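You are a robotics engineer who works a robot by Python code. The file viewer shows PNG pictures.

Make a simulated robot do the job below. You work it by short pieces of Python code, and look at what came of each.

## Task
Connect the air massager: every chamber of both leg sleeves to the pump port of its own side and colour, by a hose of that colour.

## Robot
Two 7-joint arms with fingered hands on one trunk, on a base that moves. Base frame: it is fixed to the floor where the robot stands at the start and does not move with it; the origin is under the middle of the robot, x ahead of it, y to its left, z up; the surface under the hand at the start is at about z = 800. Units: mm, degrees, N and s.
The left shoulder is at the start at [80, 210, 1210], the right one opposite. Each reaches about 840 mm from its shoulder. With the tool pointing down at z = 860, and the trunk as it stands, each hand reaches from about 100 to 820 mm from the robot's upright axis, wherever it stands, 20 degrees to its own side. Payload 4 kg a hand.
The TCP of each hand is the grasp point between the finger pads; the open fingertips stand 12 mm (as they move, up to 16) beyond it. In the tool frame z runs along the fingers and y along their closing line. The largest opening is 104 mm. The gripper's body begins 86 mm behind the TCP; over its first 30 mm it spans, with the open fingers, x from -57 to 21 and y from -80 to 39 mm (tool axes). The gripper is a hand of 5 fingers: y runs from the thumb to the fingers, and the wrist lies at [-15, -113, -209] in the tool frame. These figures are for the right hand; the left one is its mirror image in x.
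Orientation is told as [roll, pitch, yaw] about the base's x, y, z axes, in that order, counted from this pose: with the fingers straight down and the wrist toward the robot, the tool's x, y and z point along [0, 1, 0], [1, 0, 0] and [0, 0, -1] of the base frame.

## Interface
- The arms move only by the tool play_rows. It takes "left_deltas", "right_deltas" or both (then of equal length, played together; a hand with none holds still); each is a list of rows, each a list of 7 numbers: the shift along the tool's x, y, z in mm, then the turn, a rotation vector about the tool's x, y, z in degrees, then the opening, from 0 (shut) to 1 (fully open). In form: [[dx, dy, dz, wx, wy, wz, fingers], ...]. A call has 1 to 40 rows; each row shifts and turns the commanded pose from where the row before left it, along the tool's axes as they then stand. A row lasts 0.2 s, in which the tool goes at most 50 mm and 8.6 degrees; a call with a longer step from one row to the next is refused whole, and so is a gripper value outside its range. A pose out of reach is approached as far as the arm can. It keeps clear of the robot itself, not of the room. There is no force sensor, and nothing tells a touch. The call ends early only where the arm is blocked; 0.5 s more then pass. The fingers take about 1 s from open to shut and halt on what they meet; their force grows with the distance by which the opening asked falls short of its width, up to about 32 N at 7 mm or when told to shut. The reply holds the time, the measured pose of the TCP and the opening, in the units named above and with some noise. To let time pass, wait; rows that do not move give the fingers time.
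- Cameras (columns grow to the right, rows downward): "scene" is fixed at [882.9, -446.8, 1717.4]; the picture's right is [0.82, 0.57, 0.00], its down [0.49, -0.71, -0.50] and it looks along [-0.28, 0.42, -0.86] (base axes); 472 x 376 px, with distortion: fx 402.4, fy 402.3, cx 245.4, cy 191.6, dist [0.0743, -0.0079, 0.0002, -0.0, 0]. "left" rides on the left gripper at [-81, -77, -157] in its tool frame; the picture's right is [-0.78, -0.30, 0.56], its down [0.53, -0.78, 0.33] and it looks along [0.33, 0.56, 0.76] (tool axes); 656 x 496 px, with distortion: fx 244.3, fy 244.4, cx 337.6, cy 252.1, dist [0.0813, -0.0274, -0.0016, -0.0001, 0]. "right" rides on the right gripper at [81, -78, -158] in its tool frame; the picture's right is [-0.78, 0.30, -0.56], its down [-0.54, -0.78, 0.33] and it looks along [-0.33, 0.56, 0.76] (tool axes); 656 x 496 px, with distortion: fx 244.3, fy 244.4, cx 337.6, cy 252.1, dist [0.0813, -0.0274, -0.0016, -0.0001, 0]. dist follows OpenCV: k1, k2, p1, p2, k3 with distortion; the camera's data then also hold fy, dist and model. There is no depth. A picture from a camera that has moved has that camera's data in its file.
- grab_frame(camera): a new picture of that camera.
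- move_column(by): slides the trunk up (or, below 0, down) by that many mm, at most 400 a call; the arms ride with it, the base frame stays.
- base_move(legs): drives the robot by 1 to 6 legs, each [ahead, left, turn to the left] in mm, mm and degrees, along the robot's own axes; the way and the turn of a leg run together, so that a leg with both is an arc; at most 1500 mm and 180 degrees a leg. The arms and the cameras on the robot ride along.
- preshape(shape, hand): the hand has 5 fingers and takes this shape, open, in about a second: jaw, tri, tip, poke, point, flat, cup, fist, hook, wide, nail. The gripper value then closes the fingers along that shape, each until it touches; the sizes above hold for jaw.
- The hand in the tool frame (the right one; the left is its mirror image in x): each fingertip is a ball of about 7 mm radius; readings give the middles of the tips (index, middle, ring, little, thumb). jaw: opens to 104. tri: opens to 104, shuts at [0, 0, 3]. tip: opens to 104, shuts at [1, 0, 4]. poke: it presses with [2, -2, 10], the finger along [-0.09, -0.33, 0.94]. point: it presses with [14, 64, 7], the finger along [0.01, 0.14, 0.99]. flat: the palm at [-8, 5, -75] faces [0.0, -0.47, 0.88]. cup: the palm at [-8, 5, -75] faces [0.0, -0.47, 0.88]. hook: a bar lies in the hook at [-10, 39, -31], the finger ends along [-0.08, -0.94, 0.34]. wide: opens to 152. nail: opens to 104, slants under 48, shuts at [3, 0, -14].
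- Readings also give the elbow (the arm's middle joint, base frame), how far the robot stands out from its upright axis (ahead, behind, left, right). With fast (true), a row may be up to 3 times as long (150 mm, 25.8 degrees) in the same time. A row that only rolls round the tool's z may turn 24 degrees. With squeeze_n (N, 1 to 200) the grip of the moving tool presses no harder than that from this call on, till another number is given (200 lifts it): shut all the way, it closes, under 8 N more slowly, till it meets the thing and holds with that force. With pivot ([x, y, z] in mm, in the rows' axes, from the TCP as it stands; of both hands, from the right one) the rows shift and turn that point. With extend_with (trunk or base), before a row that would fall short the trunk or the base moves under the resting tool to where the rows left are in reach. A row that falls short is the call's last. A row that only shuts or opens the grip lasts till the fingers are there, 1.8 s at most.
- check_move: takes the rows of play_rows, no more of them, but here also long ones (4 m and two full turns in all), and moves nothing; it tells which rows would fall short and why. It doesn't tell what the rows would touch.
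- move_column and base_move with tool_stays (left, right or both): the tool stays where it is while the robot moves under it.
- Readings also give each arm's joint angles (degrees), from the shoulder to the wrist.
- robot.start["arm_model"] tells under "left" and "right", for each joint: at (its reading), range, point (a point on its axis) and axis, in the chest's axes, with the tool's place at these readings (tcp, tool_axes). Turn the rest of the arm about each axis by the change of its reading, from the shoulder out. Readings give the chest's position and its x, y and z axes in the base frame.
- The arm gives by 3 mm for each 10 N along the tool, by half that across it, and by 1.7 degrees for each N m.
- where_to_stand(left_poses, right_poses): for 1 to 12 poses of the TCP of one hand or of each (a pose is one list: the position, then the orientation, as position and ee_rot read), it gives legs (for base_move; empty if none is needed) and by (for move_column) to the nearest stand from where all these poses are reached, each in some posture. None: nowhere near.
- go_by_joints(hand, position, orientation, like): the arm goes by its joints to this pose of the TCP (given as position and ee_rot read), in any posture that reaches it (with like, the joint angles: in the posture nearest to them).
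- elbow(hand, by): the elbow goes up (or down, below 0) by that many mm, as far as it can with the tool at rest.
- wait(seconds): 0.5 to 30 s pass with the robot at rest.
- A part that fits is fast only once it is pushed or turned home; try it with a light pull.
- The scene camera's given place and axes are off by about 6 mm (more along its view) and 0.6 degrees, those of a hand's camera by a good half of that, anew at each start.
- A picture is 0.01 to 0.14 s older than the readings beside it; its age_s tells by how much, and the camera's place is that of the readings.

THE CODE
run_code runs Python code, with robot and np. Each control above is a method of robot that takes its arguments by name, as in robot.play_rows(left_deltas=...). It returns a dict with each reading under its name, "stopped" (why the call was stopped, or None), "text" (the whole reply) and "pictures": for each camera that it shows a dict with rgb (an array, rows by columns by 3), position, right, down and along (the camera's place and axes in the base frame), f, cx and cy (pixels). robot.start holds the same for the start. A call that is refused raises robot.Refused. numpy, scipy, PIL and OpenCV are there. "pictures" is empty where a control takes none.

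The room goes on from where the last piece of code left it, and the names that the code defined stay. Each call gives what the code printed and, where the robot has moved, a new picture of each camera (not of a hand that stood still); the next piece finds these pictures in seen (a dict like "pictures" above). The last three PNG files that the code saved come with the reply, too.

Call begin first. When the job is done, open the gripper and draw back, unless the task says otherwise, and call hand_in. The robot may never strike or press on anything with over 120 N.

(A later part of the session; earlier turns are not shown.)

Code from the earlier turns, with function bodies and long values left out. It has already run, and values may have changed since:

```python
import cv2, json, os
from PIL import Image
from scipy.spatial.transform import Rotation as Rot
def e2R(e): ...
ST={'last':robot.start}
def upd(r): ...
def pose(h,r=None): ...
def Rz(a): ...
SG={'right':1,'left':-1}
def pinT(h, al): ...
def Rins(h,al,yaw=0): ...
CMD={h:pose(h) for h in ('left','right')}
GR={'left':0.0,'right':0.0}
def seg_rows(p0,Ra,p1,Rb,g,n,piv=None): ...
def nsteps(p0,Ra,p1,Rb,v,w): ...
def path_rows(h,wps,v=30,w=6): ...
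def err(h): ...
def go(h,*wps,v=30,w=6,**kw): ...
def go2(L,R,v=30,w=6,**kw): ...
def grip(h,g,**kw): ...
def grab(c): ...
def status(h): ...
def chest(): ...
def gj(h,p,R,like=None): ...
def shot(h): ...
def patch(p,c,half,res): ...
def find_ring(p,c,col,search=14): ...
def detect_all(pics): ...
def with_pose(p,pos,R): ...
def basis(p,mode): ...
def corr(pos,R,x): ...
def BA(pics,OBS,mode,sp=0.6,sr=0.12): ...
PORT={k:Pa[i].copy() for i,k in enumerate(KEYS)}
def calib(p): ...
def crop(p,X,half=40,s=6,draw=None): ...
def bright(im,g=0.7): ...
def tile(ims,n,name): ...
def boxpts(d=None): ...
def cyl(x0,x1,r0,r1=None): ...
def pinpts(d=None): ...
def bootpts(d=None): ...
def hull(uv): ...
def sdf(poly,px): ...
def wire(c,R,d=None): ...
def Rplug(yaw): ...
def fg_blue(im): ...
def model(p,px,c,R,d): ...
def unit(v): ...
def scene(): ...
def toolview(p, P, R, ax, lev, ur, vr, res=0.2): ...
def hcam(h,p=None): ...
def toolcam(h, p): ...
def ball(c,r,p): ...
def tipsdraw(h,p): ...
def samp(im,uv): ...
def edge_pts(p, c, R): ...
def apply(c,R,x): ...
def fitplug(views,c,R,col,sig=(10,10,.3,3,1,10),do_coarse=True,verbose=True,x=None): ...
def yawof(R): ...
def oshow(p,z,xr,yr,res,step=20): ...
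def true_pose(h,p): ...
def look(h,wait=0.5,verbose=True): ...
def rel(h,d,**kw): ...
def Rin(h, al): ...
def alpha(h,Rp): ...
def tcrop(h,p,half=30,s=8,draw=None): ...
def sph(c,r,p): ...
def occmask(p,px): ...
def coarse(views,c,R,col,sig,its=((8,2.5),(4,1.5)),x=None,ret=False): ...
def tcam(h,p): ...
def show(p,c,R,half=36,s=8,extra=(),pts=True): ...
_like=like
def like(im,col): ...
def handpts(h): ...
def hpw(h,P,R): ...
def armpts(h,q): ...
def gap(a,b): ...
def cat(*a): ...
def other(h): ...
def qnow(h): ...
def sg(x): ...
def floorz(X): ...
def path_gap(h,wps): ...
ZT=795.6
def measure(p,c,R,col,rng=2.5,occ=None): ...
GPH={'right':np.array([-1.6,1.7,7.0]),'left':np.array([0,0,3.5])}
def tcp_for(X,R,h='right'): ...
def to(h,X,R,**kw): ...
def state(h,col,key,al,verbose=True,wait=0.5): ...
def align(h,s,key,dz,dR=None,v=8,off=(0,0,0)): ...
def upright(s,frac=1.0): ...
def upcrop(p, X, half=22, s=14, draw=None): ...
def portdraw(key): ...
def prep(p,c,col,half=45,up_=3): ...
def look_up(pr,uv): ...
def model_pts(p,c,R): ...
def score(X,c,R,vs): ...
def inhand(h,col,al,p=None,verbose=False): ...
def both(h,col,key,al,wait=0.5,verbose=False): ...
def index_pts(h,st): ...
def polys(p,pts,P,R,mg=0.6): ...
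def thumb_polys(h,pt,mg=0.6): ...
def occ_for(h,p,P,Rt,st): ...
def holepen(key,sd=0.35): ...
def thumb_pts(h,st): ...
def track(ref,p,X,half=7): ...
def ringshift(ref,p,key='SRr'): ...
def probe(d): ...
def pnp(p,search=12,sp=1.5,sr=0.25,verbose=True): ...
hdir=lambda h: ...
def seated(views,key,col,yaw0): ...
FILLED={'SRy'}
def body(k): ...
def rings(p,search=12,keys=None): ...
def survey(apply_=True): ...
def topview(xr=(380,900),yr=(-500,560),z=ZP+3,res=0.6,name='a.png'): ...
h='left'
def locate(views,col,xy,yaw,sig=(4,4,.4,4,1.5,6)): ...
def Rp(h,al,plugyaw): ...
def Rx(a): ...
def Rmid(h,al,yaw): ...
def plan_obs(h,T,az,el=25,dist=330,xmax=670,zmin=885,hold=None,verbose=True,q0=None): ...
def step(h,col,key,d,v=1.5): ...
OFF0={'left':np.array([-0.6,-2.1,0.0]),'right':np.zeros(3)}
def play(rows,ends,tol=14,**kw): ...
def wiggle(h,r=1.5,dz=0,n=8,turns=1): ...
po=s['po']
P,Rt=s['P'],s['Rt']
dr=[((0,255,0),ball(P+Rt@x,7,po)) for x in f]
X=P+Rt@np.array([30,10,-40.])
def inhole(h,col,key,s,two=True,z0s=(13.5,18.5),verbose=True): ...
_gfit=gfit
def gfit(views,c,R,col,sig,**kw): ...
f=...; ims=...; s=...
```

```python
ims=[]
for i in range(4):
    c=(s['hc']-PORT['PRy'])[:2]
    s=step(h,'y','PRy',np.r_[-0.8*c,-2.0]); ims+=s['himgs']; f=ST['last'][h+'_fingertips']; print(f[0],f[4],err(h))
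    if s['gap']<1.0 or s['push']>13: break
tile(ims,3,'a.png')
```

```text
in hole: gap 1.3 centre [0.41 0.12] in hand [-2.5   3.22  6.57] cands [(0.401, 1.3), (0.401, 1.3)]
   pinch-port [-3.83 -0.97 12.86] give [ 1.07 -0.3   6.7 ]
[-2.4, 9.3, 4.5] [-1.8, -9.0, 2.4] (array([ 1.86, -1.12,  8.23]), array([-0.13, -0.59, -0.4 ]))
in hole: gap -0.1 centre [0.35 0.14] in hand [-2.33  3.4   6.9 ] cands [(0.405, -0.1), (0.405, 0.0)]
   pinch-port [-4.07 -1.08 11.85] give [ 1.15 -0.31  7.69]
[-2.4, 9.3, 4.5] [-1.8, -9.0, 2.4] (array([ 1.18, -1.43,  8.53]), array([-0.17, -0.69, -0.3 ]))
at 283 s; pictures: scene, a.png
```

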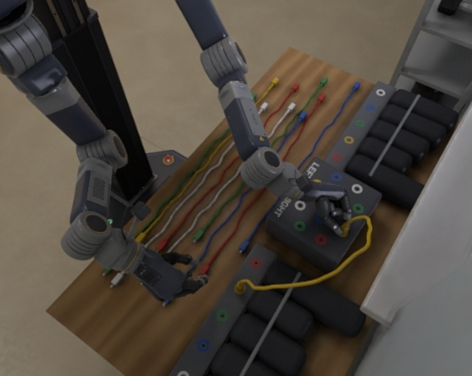

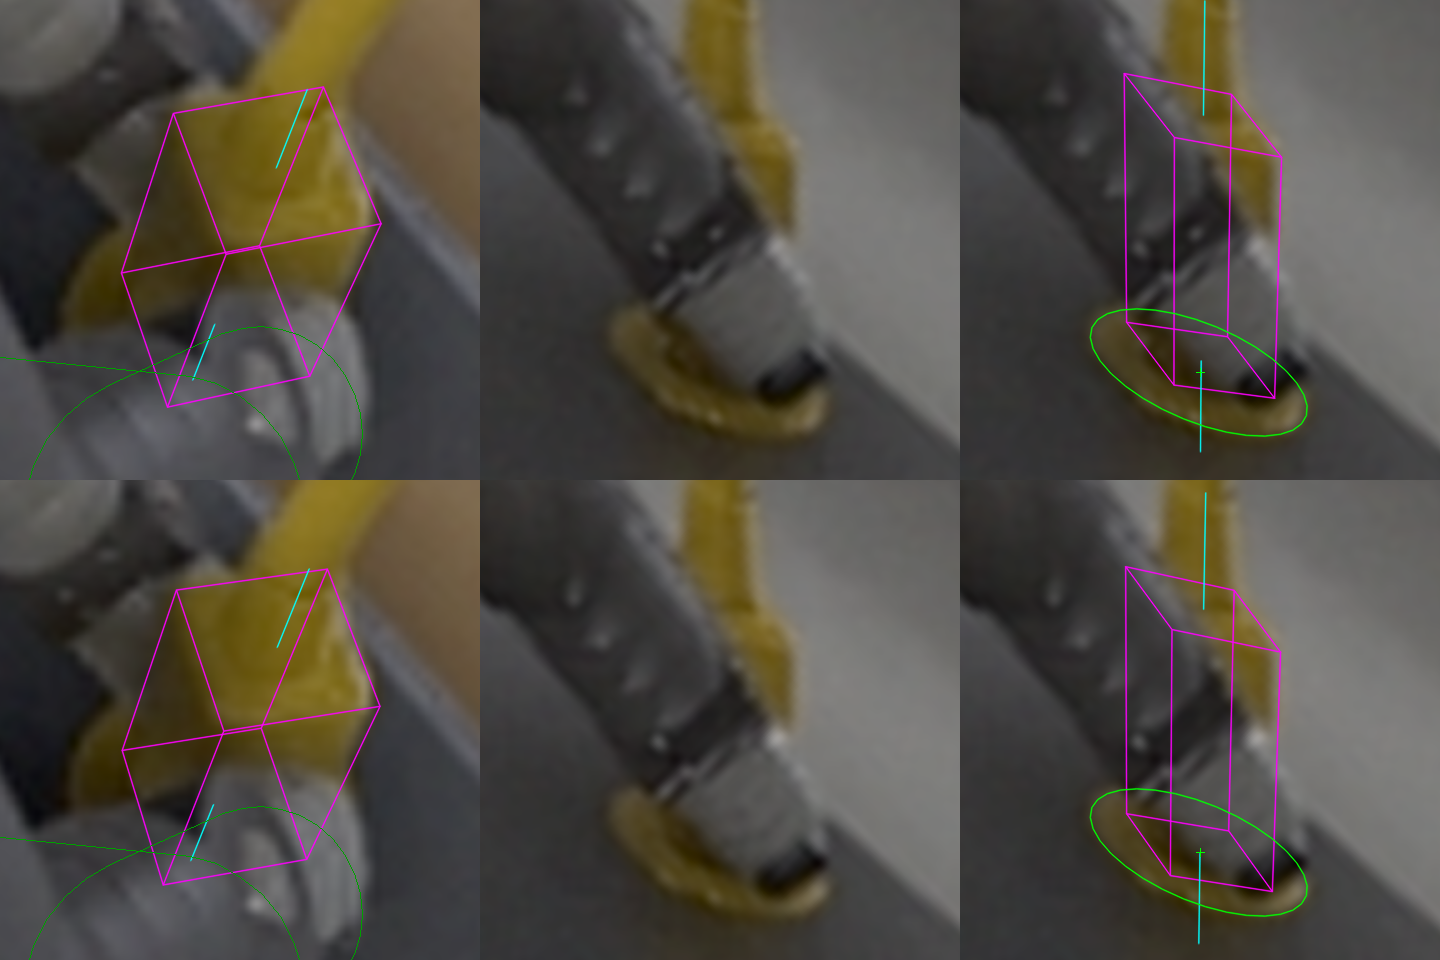

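```python
ims=[]
s=step(h,'y','PRy',[0,0,-2.5]); ims+=s['himgs']
s=step(h,'y','PRy',[0.5,0,s['push']+3.5],v=3); ims+=s['himgs']
rel(h,[0,0,s['push']-1.5],v=2)
def release(h,g=0.27,back=25):
    grip(h,g); upd(robot.wait(seconds=0.5))
    rel(h,-back*hdir(h)+[0,0,14],v=8); rel(h,-45*hdir(h)+[0,0,45],v=20)
release(h); FILLED.add('PRy')
p=look(h); po=look('right',wait=0); c,R=seated([p,po],'PRy','y',[68]); X=PORT['PRy']+[0,0,14]
tile(ims+[upcrop(p,X,24,10,wire(c,R)),upcrop(po,X,24,10),upcrop(po,X,24,10,wire(c,R))],3,'a.png')
```

```text
in hole: gap -0.3 centre [ 0.07 -0.07] in hand [-2.31  3.57  6.83] cands [(0.397, -0.3), (0.397, 0.0)]
   pinch-port [-4.34 -1.47 11.6 ] give [ 0.86 -0.71  9.93]
in hole: gap 0.2 centre [-0.3  -0.58] in hand [-0.93  3.2   6.97] cands [(0.386, 0.2), (0.38, 4.4)]
   pinch-port [-3.77 -1.98 13.28] give [ 1.   -1.23 -1.77]
pnp left PLg PRr PRg PRw SLy SLg SLb SLw shift [-0.95 -0.38 -1.03] rot [-0.16 -0.21 -0.05] rms 0.04
left true tcp [776.11  29.67 956.74] [-44.94   0.16  67.76] off [-0.4  -1.88  2.  ]
pnp right PLg PLr PRr PRb PRg PRw SRr shift [ 0.72 -0.57 -0.34] rot [-0.01  0.03  0.02] rms 0.03
right true tcp [ 639.61 -255.34  897.82] [ 42.     0.16 -23.35] off [ 0.85 -2.   -1.51]
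PRy gap -0.6 centre [-0.31 -0.25] axis [ 0.02  0.02 -1.  ] score 0.59
at 293 s; pictures: scene, left, a.png
```

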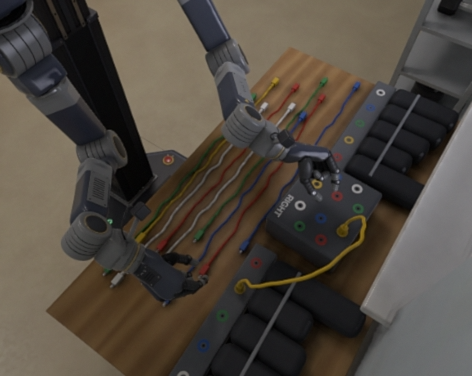

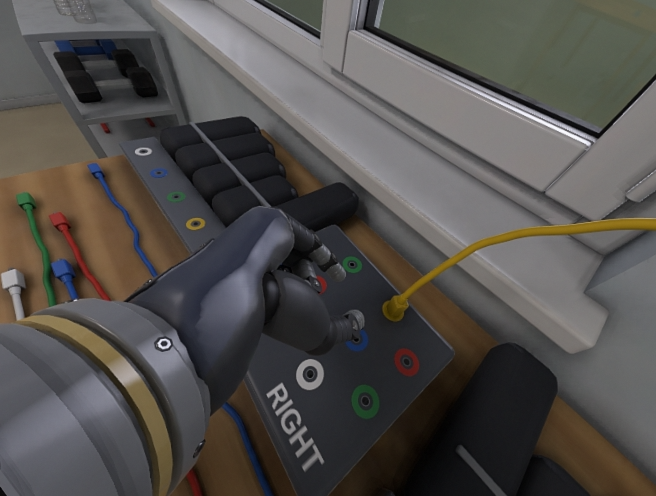

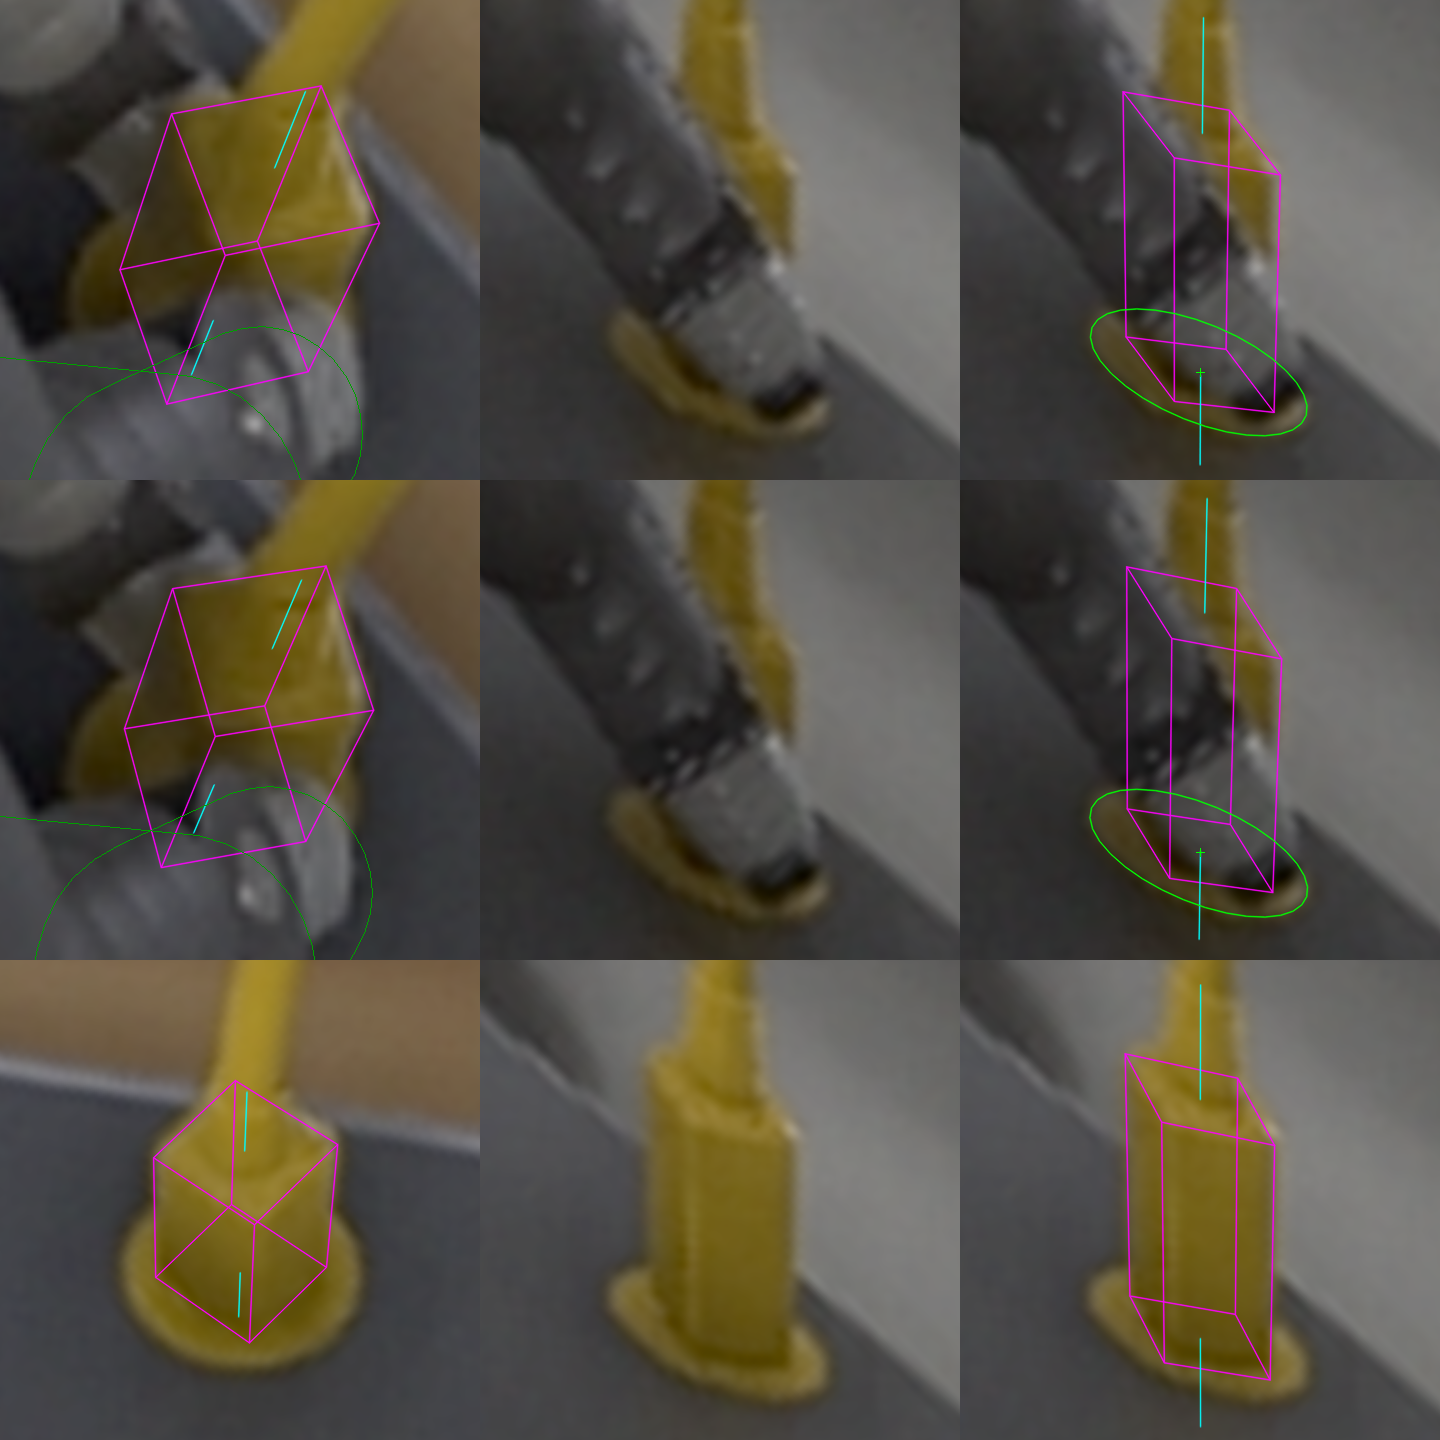

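```python
go(h,([690,60,1020],Rins(h,40,40)),([600,120,1010],Rins(h,40,5)),v=30,w=7); status(h)
p=look(h); po=look('right',wait=0)
c,R=seated([p,po],'SRy','y',[-5]); X=PORT['SRy']+[0,0,14]
tile([upcrop(q,X,24,10,d) for q in (p,po) for d in (None,wire(c,R)+portdraw('SRy'))],4,'a.png')
sc=survey(); topview(name='b.png');
```

```text
left [ 601.1  118.7 1011.3] [-40.1  -0.1   5. ] w 29.2 q [ 24.1  25.8 -27.9 114.8  34.1 -86.2  39.7] el [288.  306.4 932.8] err [ 1.1 -1.3  1.3] [-0.09 -0.11 -0.  ]
pnp left PLw PLg PLr PLy PRr PRb PRg PRw SRr SRg SRb shift [0.01 3.01 0.26] rot [ 0.01 -0.02  0.  ] rms 0.06
left true tcp [ 599.76  120.   1011.6 ] [-40.02  -0.1    4.99] off [-0.24 -0.    1.6 ]
pnp right PLg PLr PRr PRb PRg PRw SRr shift [ 0.33 -1.85  0.29] rot [ 0.01 -0.01  0.11] rms 0.02
right true tcp [ 639.42 -254.84  898.05] [ 41.97   0.14 -23.36] off [ 0.66 -1.5  -1.29]
SRy gap -0.9 centre [ 0.45 -0.37] axis [-0.03  0.02 -1.  ] score 0.54
P PLw(-0.0,-0.0) PLg(-0.0,-0.0) PLr(-0.0,-0.0) PLb(0.1,-0.0) PLy(-0.0,-0.1) PRr(-0.1,0.0) PRb(-0.1,0.0) PRg(-0.1,0.0) PRw(-0.0,-0.0)
SL SLw(-0.1,-0.0)
SR SRr(-2.0,-2.4) SRg(-0.6,-2.4) SRb(0.1,-2.5)
   updated, turn 0.57
at 296 s; pictures: scene, left, a.png, b.png
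```

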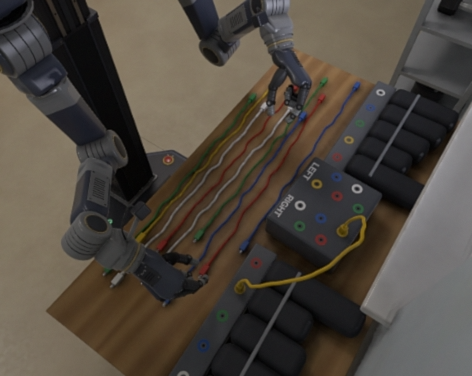

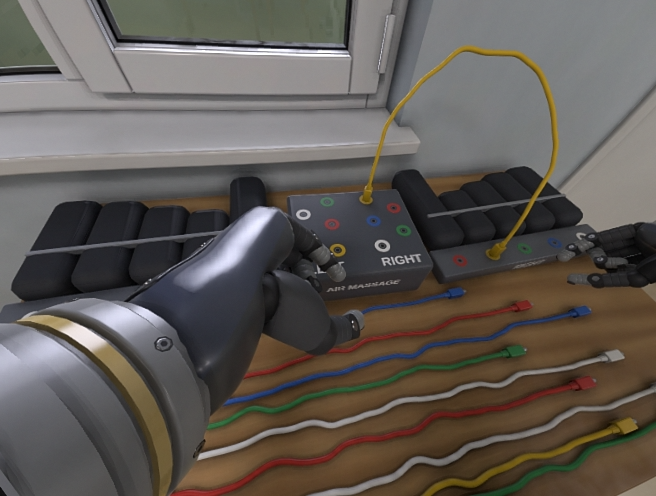

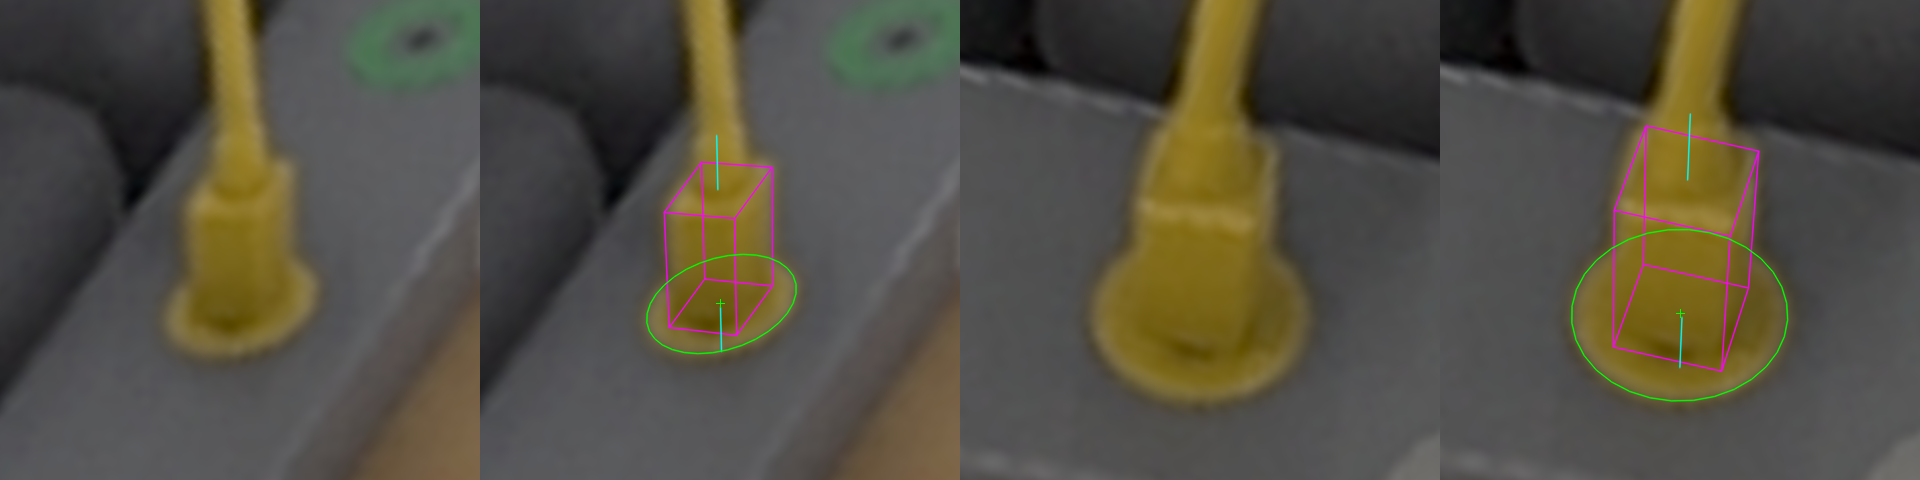

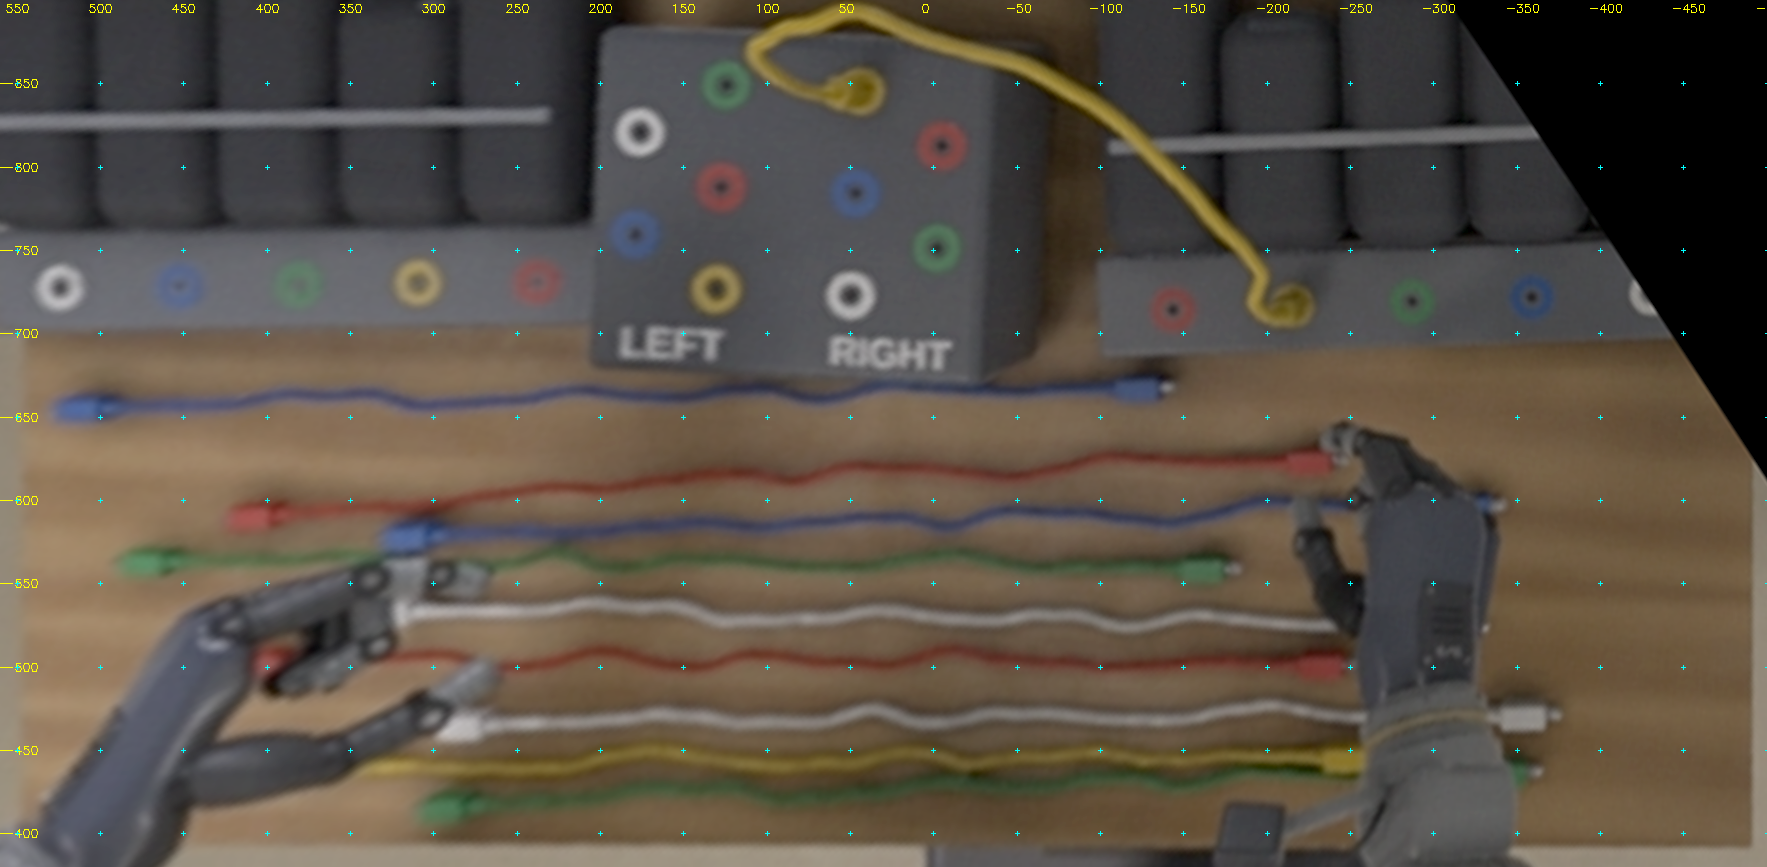

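```python
AL=40
def hover(h,col,xy,yaw,dyaw=0,extra=()):
    if abs(GR[h]-0.21)>0.005: GR[h]=0.21
    R=Rp(h,AL,yaw+dyaw); a=Rz(yaw)[:,0]
    go(h,(tcp_for([xy[0],xy[1],960],e2R([0,-5,0]),h),e2R([0,-5,yaw+90*SG[h]])),v=35,w=7); p0=look(h,verbose=False)
    to(h,np.r_[xy,878]+15*a,R,v=25); p=look(h); status(h)
    c,Rc=locate([p0,p],col,xy,yaw)
    xr=(c[0]-70,c[0]+70); yr=(c[1]-130,c[1]+130)
    Image.fromarray(np.hstack([show(p0,c,Rc,28,10),show(p,c,Rc,28,10),cv2.resize(oshow(p0,ZT+3,xr,yr,0.25),(1040,560))])).save('a.png')
    return c,Rc
def descend(h,col,c,Rc,side=0,dyaw=0,slide=None,g=0.21):
    yaw=yawof(Rc); R=Rp(h,AL,yaw+dyaw); a=Rz(yaw)[:,0]; y=R[:,1]
    X=c-2.5*a+side*y; X[2]=ZT+8.6
    if slide is None:
        if abs(GR[h]-g)>0.005: grip(h,g)
        to(h,X+[0,0,40],R,v=20); look(h,verbose=False); to(h,X,R,v=6)
    else:
        fwd,lat=slide; grip(h,0.125); X0=X+fwd*a+lat*y; X0[2]+=0.4
        to(h,X0+[0,0,40],R,v=20); look(h,verbose=False); to(h,X0,R,v=6); to(h,X0-lat*y,R,v=4); grip(h,g); to(h,X,R,v=8)
    return check_pinch(h,col,Rc)
def check_pinch(h,col,Rc):
    upd(robot.wait(seconds=0.5)); p=hcam(h); pt=toolcam(h,p); Rt=pose(h)[1]; pt['occ']=[q+0 for q in polys(pt,[(x+[0,-6,0],r) for x,r in thumb_pts(h,None)],np.zeros(3),np.eye(3))]
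    ct,Rpt=gfit([pt],GPH[h]+2.5*pinT(h,AL),Rt.T@Rc,col,(4,3,3,2,2,4)); d=Rc.T@(Rt@(ct-GPH[h]))
    print('plug from pinch (along, across, up)',d,ST['gs'],'err',*err(h)); ST['img']=show(pt,ct,Rpt,30,8); return d
def close_lift(h,col,dz=25):
    grip(h,0,squeeze_n=8); grip(h,0,squeeze_n=200); upd(robot.wait(seconds=0.5))
    rel(h,[0,0,dz],v=6); upd(robot.wait(seconds=0.5)); p=hcam(h); f=ST['last'][h+'_fingertips']
    ct,Rpt,pt=inhand(h,col,AL+2,p); print('held',ct-GPH[h],np.array(alpha(h,Rpt)),ST['gs'],f[0],f[4]); ST['img2']=show(pt,ct,Rpt,30,8); return alpha(h,Rpt)[0]
h='right'
go('left',([590,200,1020],Rins('left',35,5)),v=35)
c,Rc=hover(h,'r',(623,-226),-89)
```

```text
pnp right SRr shift [-0.17  2.43 -2.74] rot [ 0.23 -0.22 -0.08] rms 0.0
right true tcp [ 620.92 -233.89  877.2 ] [-49.77   0.36   1.49] off [-1.24  3.89 -4.87]
right [ 622.1 -237.6  880.7] [-50.1   0.    1.2] w 20.7 q [-13.7  13.1  -0.2  95.6 -49.2 -74.6  -6.5] el [ 233.5 -157.4  911.9] err [-0.06  0.18 -1.36] [-0.1 -0.   0.2]
plug [ 622.7  -226.07  802.09] yaw -88.5 roll 0.6 pitch 0.2 (0.69, 0.0)
at 303 s; pictures: scene, right, left
```

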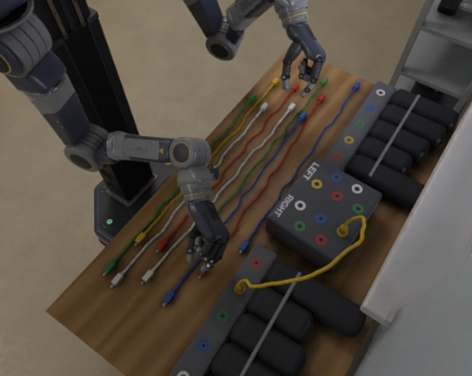

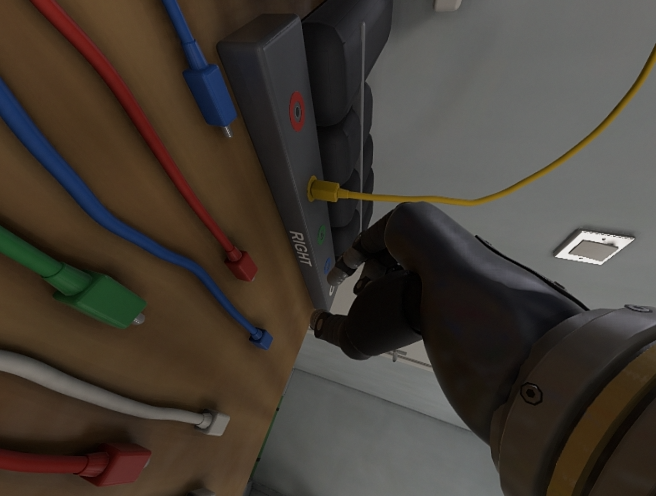

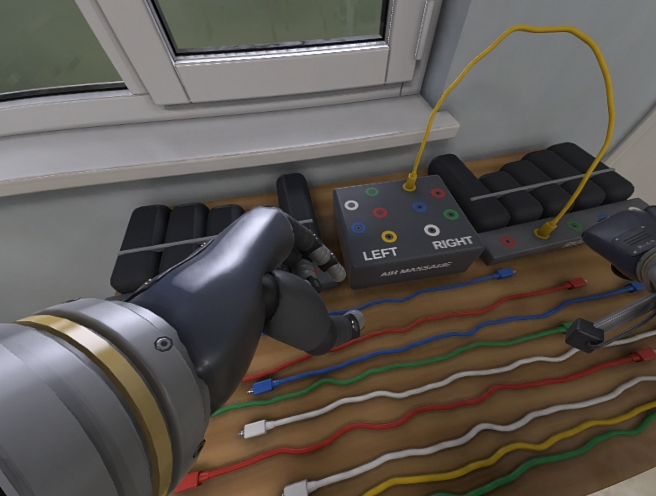

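```python
def hover(h,col,xy,yaw,dyaw=0):
    if abs(GR[h]-0.21)>0.005: GR[h]=0.21
    R=Rp(h,AL,yaw+dyaw); a=Rz(yaw)[:,0]
    go(h,(tcp_for([xy[0],xy[1],960],e2R([0,-5,0]),h),e2R([0,-5,yaw+90*SG[h]])),v=35,w=7); p0=look(h,verbose=False)
    to(h,np.r_[xy,878]+15*a,R,v=25); p=look(h); status(h)
    c,Rc=locate([p0,p],col,xy,yaw)
    xr=(c[0]-60,c[0]+60); yr=(c[1]-120,c[1]+120)
    Image.fromarray(np.hstack([show(p0,c,Rc,24,10),show(p,c,Rc,24,10),cv2.resize(oshow(p0,ZT+3,xr,yr,0.25),(960,480))])).save('a.png')
    return c,Rc
d=descend(h,'r',c,Rc,side=1.5); tile([ST['img']],1,'a.png')
```

```text
plug from pinch (along, across, up) [ 2.09 -0.52 -3.74] (0.46, 0.0) err [-1.03  0.08  0.34] [-0.1   0.1  -0.26]
at 306 s; pictures: scene, right, a.png
```

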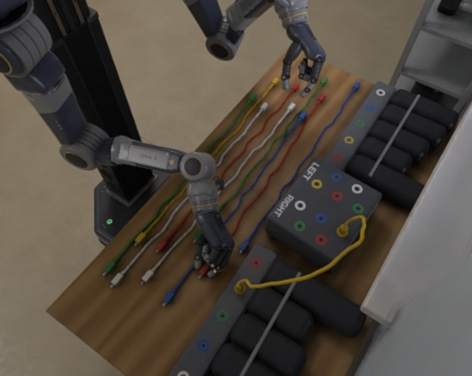

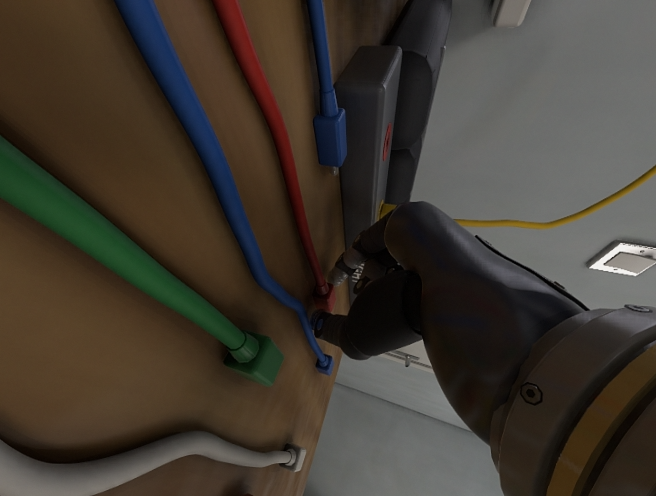

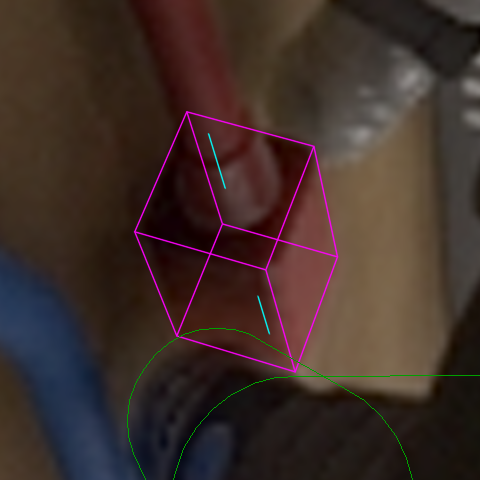

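```python
rel(h,[0,0,-2.2],v=2); d=check_pinch(h,'r',Rc); a=ST['img']
al=close_lift(h,'r')
def carry(h,wps,v=18,w=5):
    W=[(tcp_for(X,R,h),R) for X,R in wps]; print('path gap, low',path_gap(h,W))
    rows,end=path_rows(h,W,v,w); ok=play({h:rows},{h:end}); status(h); return ok
yaw=-80
carry(h,[([630,-222,870],CMD[h][1]),([655,-200,940],Rmid(h,al,yaw)),([712,-152,915],Rins(h,al+3,yaw))])
s=state(h,'r','SRr',al+5)
tile([a,ST['img2'],cv2.resize(s['img'],(480,480))],3,'a.png')
```

```text
plug from pinch (along, across, up) [ 2.91  0.18 -1.94] (0.44, 0.0) err [-0.33  0.78 -0.76] [-0.1   0.1  -0.36]
held [ 5.75  0.29 -2.15] [30.   12.12] (0.5, 0.7) [3.2, 11.0, 4.3] [0.8, -11.6, 3.4]
path gap, low (82, 763)
right [ 709.4 -149.5  921.9] [ 32.8  -0.3 -80.1] w 10.0 q [-25.4  30.5  13.1  86.3 -45.2 -84.9  94.7] el [ 307.  -103.8  940.8] err [0.13 1.25 0.16] [-0.33  0.14 -0.1 ]
pnp right PRr SRb SRw shift [1.27 0.48 0.05] rot [ 0.03 -0.19  0.03] rms 0.03
right true tcp [ 709.76 -149.66  921.81] [ 32.87  -0.27 -80.07] off [0.49 1.1  0.07]
in hand [-0.45  1.67  9.23] [44.69  2.16] n [] | tip-port [-7.93 -2.09 66.25] axis [-0.19 -0.08 -0.98] | err [-0.07  1.25 -0.04] [-0.45  0.22 -0.1 ]
at 322 s; pictures: scene, right, a.png
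```

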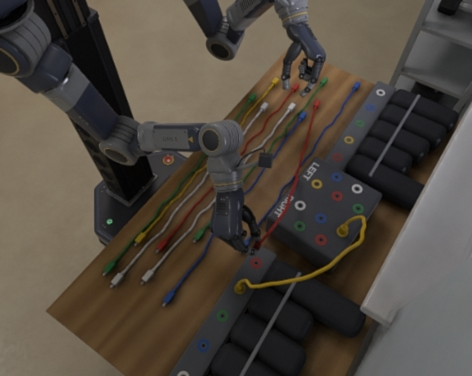

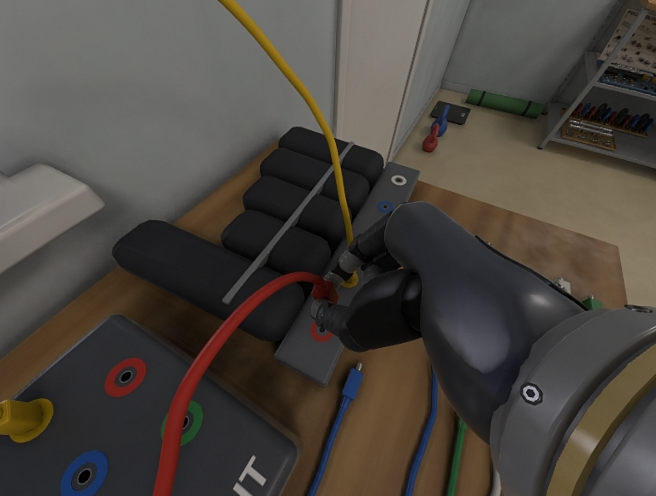

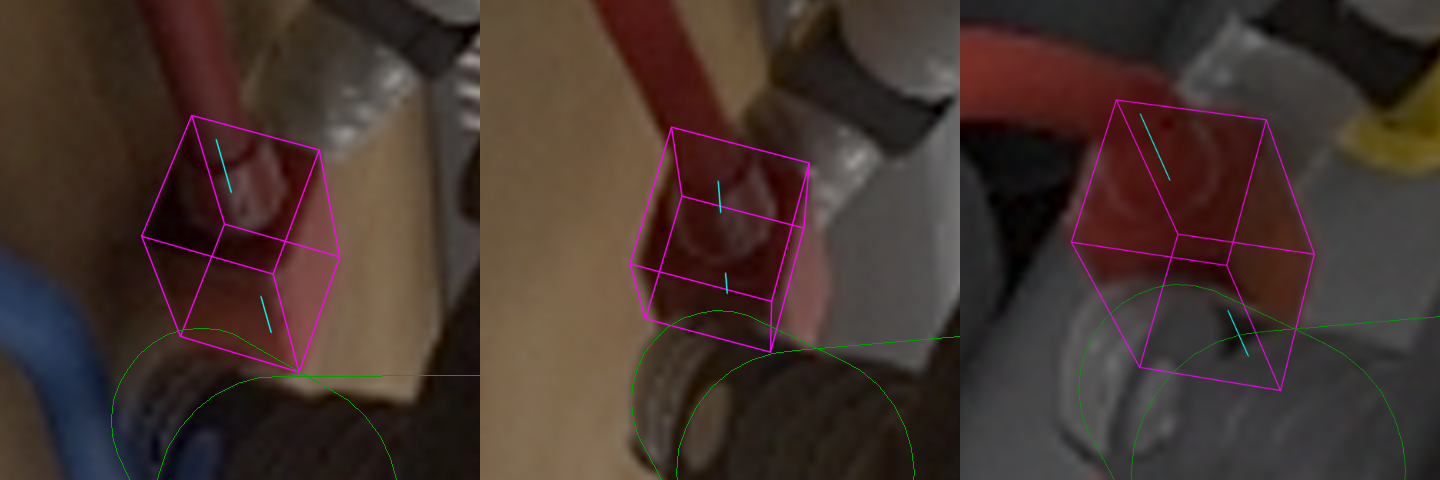

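```python
def like(im,col):
    im=np.asarray(im,float); s=im.sum(-1)+12; r,g,b=im[...,0],im[...,1],im[...,2]
    if col=='Y': return np.clip(np.minimum(((g-b)/s-0.10)/0.08,((g-b)-1.0*(r-g))/s/0.04),0,1)
    if col=='r': return np.clip(np.minimum(((r-g)/s-0.06)/0.07,(0.7*(r-g)-(g-b))/s/0.04),0,1)
    if col=='g': return np.clip(((g-r)/s-0.01)/0.07,0,1)*np.clip(((g-b)/s)/0.04,0,1)
    if col=='b': return np.clip(((b-r)/s-0.03)/0.08,0,1)
    return _like(im,col)
def handpts(h):
    s=SG[h]
    A=np.array([[0,16,4,9],[0,-16,4,9],[-46,20,-45,13],[-20,25,-33,13],[10,33,-80,12],[-48,25,-80,12],[0,-32,-55,13],[-15,-20,-95,30],[-15,-70,-145,36],[-15,-113,-209,50],[83,-82,-168,24],[35,-70,-140,12]],float)
    A[:,0]*=s; return A
def path_gap(h,wps):
    o=other(h); ob=cat(hpw(o,*CMD[o]),armpts(o,qnow(o))); p,R=CMD[h]; g=1e9; low=1e9
    for p1,R1 in wps:
        p1=np.array(p1,float); rv=Rot.from_matrix(R.T@R1).as_rotvec()
        for s in np.linspace(0,1,15):
            a=hpw(h,p+(p1-p)*s,R@Rot.from_rotvec(rv*s).as_matrix()); g=min(g,gap(a,ob)); low=min(low,(a[0][7:,2]-a[1][7:]).min())
        p,R=p1,R1
    return round(g),round(low)
def carry(h,wps,v=18,w=5,lowmin=835):
    W=[(tcp_for(X,R,h),R) for X,R in wps]; g,low=path_gap(h,W); print('path gap, low',g,low)
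    assert low>=lowmin and g>30, 'path too tight'
    rows,end=path_rows(h,W,v,w); ok=play({h:rows},{h:end}); status(h); return ok
print('wrist in that turn',hpw(h,tcp_for([655,-200,940],Rmid(h,30,-80),h),Rmid(h,30,-80))[0][9])
ct,Rpt,pt=inhand(h,'r',45,s['p']); print(ct,np.array(alpha(h,Rpt)),ST['gs'])
topview();
```

```text
wrist in that turn [517.29 -19.64 847.81]
[-0.19  1.68  8.71] [44.43  2.95] (0.5, 0.0)
at 325 s; pictures: a.png
```

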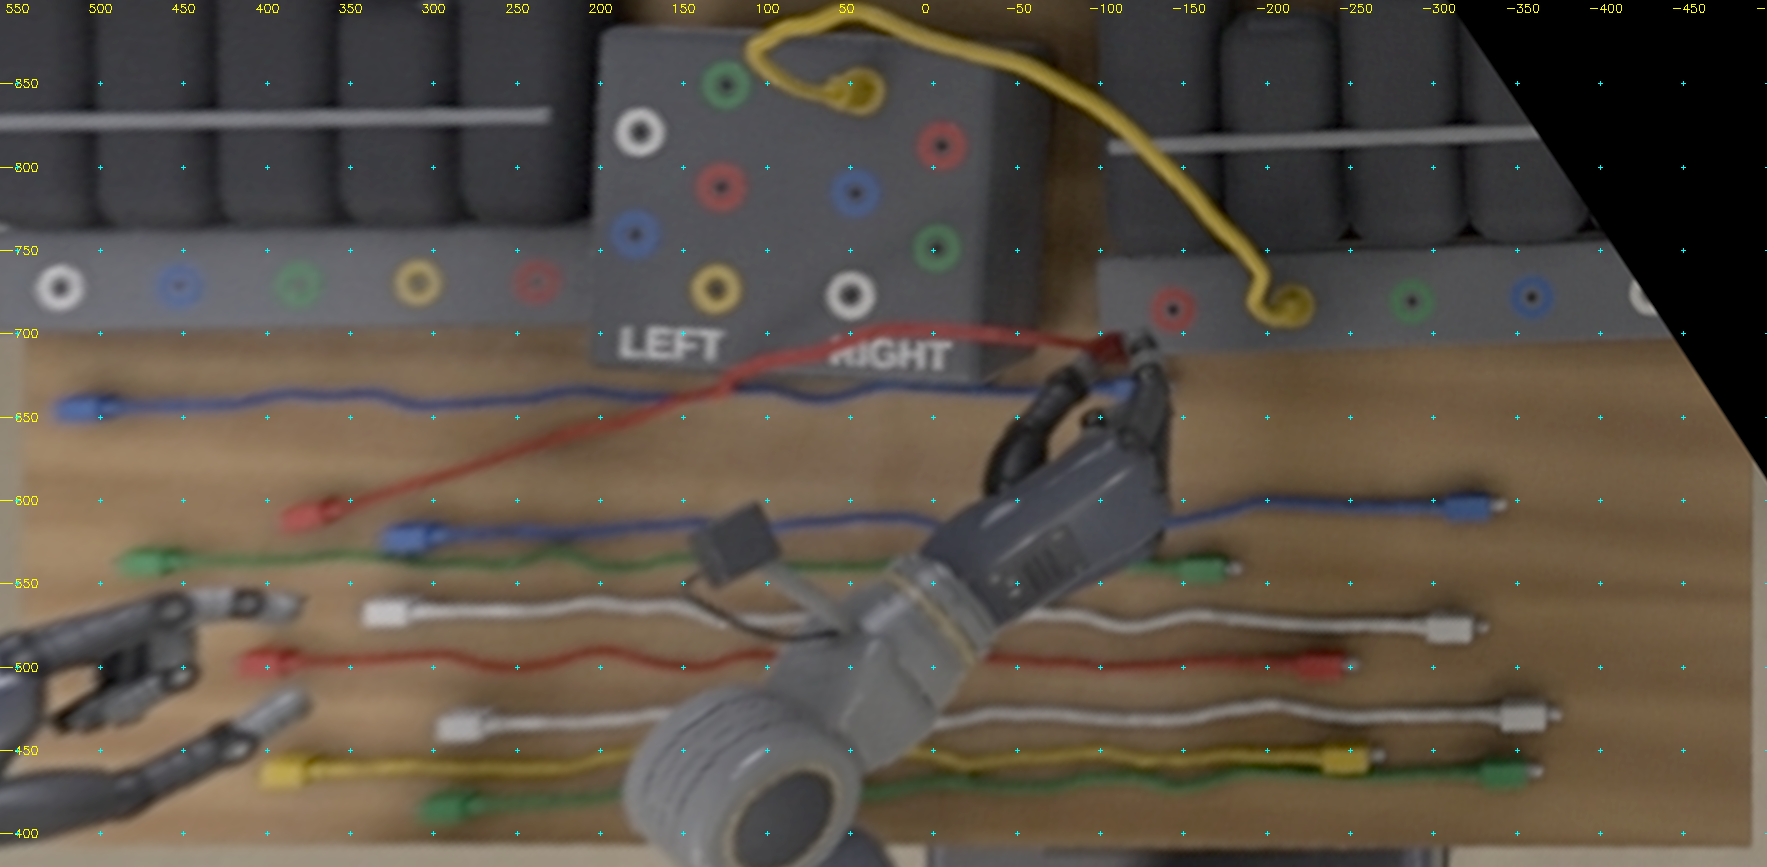

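```python
def roll_of(h): 
    R=CMD[h][1]; return np.degrees(np.arctan2(abs(R[2,0]),-R[2,2]))
def upr(h,s,rollmax,latfrac=0.6):
    # turn that makes the plug upright, limited in roll
    a=s['Rw'][:,0]; v=np.cross(a,[0,0,-1]); y=unit(s['Rt'][:,1]*[1,1,0]); hh=hdir(h)
    d=np.degrees(np.arctan2(-a@hh,-a[2]))   # >0: pin leans toward the hand
    d=min(d,rollmax-roll_of(h)); ax=np.cross([0,0,-1],hh)
    return Rot.from_rotvec(np.radians(d)*ax+latfrac*(v@hh)*hh).as_matrix()
s=state(h,'r','SRr',45,wait=0)
align(h,s,'SRr',22,upr(h,s,60),v=10); s=state(h,'r','SRr',47); print(roll_of(h))
Po,Ro=plan_obs('left',PORT['SRr']+[0,0,12],125,27,400,xmax=650,zmin=965); print(path_gap('left',[(Po,Ro)]))
```

```text
pnp right PRr SRb SRw shift [1.25 0.51 0.04] rot [ 0.03 -0.18  0.03] rms 0.05
right true tcp [ 709.75 -149.59  921.89] [ 32.88  -0.26 -80.08] off [0.47 1.16 0.15]
in hand [-0.91  1.69  8.07] [51.16  9.47] n [] | tip-port [-10.79  -5.44  68.01] axis [-0.28 -0.22 -0.94] | err [-0.07  1.25 -0.04] [-0.45  0.22 -0.1 ]
pnp right PRr SRg SRb SRw shift [ 0.21  0.41 -0.87] rot [ 0.01 -0.02  0.08] rms 0.11
right true tcp [ 709.83 -150.98  875.38] [ 51.03   5.58 -79.11] off [-1.67 -1.21 -0.39]
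in hand [-1.69  1.61  8.03] [51.28  5.18] n [] | tip-port [-3.16 -0.62 20.82] axis [-0.01  0.01 -1.  ] | err [-1.6  -0.23 -0.56] [-0.16  0.34  0.12]
51.36419793762112
obs left [616.  56. 982.] [-58. -28.   2.] q [ 25.   3. -29. 103.  63. -41.  -9.] cost 5.7 dist 456 az 130 el 32 gap 99 low 964
(99, 964)
at 327 s; pictures: scene, right
```

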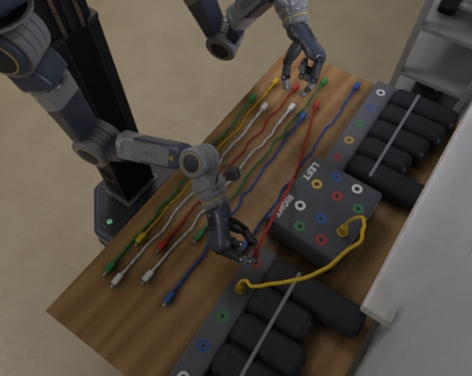

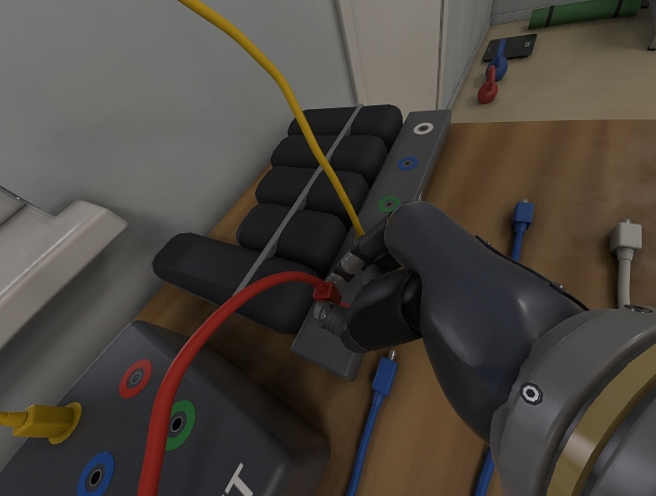

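```python
def fine(h,col,key,al,dz=3.0,tol=0.8,n=4):
    s=both(h,col,key,al)
    for i in range(n):
        if np.linalg.norm(s['d'][:2])<tol and abs(s['d'][2]-dz)<1.3: break
        far=s['d'][2]>10
        align(h,s,key,dz+(2.5 if far else 0),v=6 if far else 2); s=both(h,col,key,s['al'])
    OFF0[h]=s['P']-CMD[h][0]
    return s
go('left',(Po,Ro),v=30)
s=fine(h,'r','SRr',51); tile(s['imgs'],3,'a.png')
```

```text
in hand [-1.69  1.62  8.03] [51.21  5.17] n [] | tip-port [-3.54 -0.51 20.05] axis [-0.    0.01 -1.  ] | err [-2.   -1.43 -0.86] [-0.16  0.34  0.12]
in hand [-1.63  1.64  8.17] [51.78  3.88] n [] | tip-port [0.96 1.41 5.91] axis [-0.02  0.03 -1.  ] | err [-0.44  0.76 -0.11] [-0.16  0.34  0.12]
in hand [-1.38  1.64  7.62] [52.88  5.37] n [] | tip-port [-0.57 -0.45  3.39] axis [-0.03 -0.   -1.  ] | err [-0.68  0.67  0.01] [-0.16  0.34  0.12]
at 340 s; pictures: scene, right, left, a.png
```

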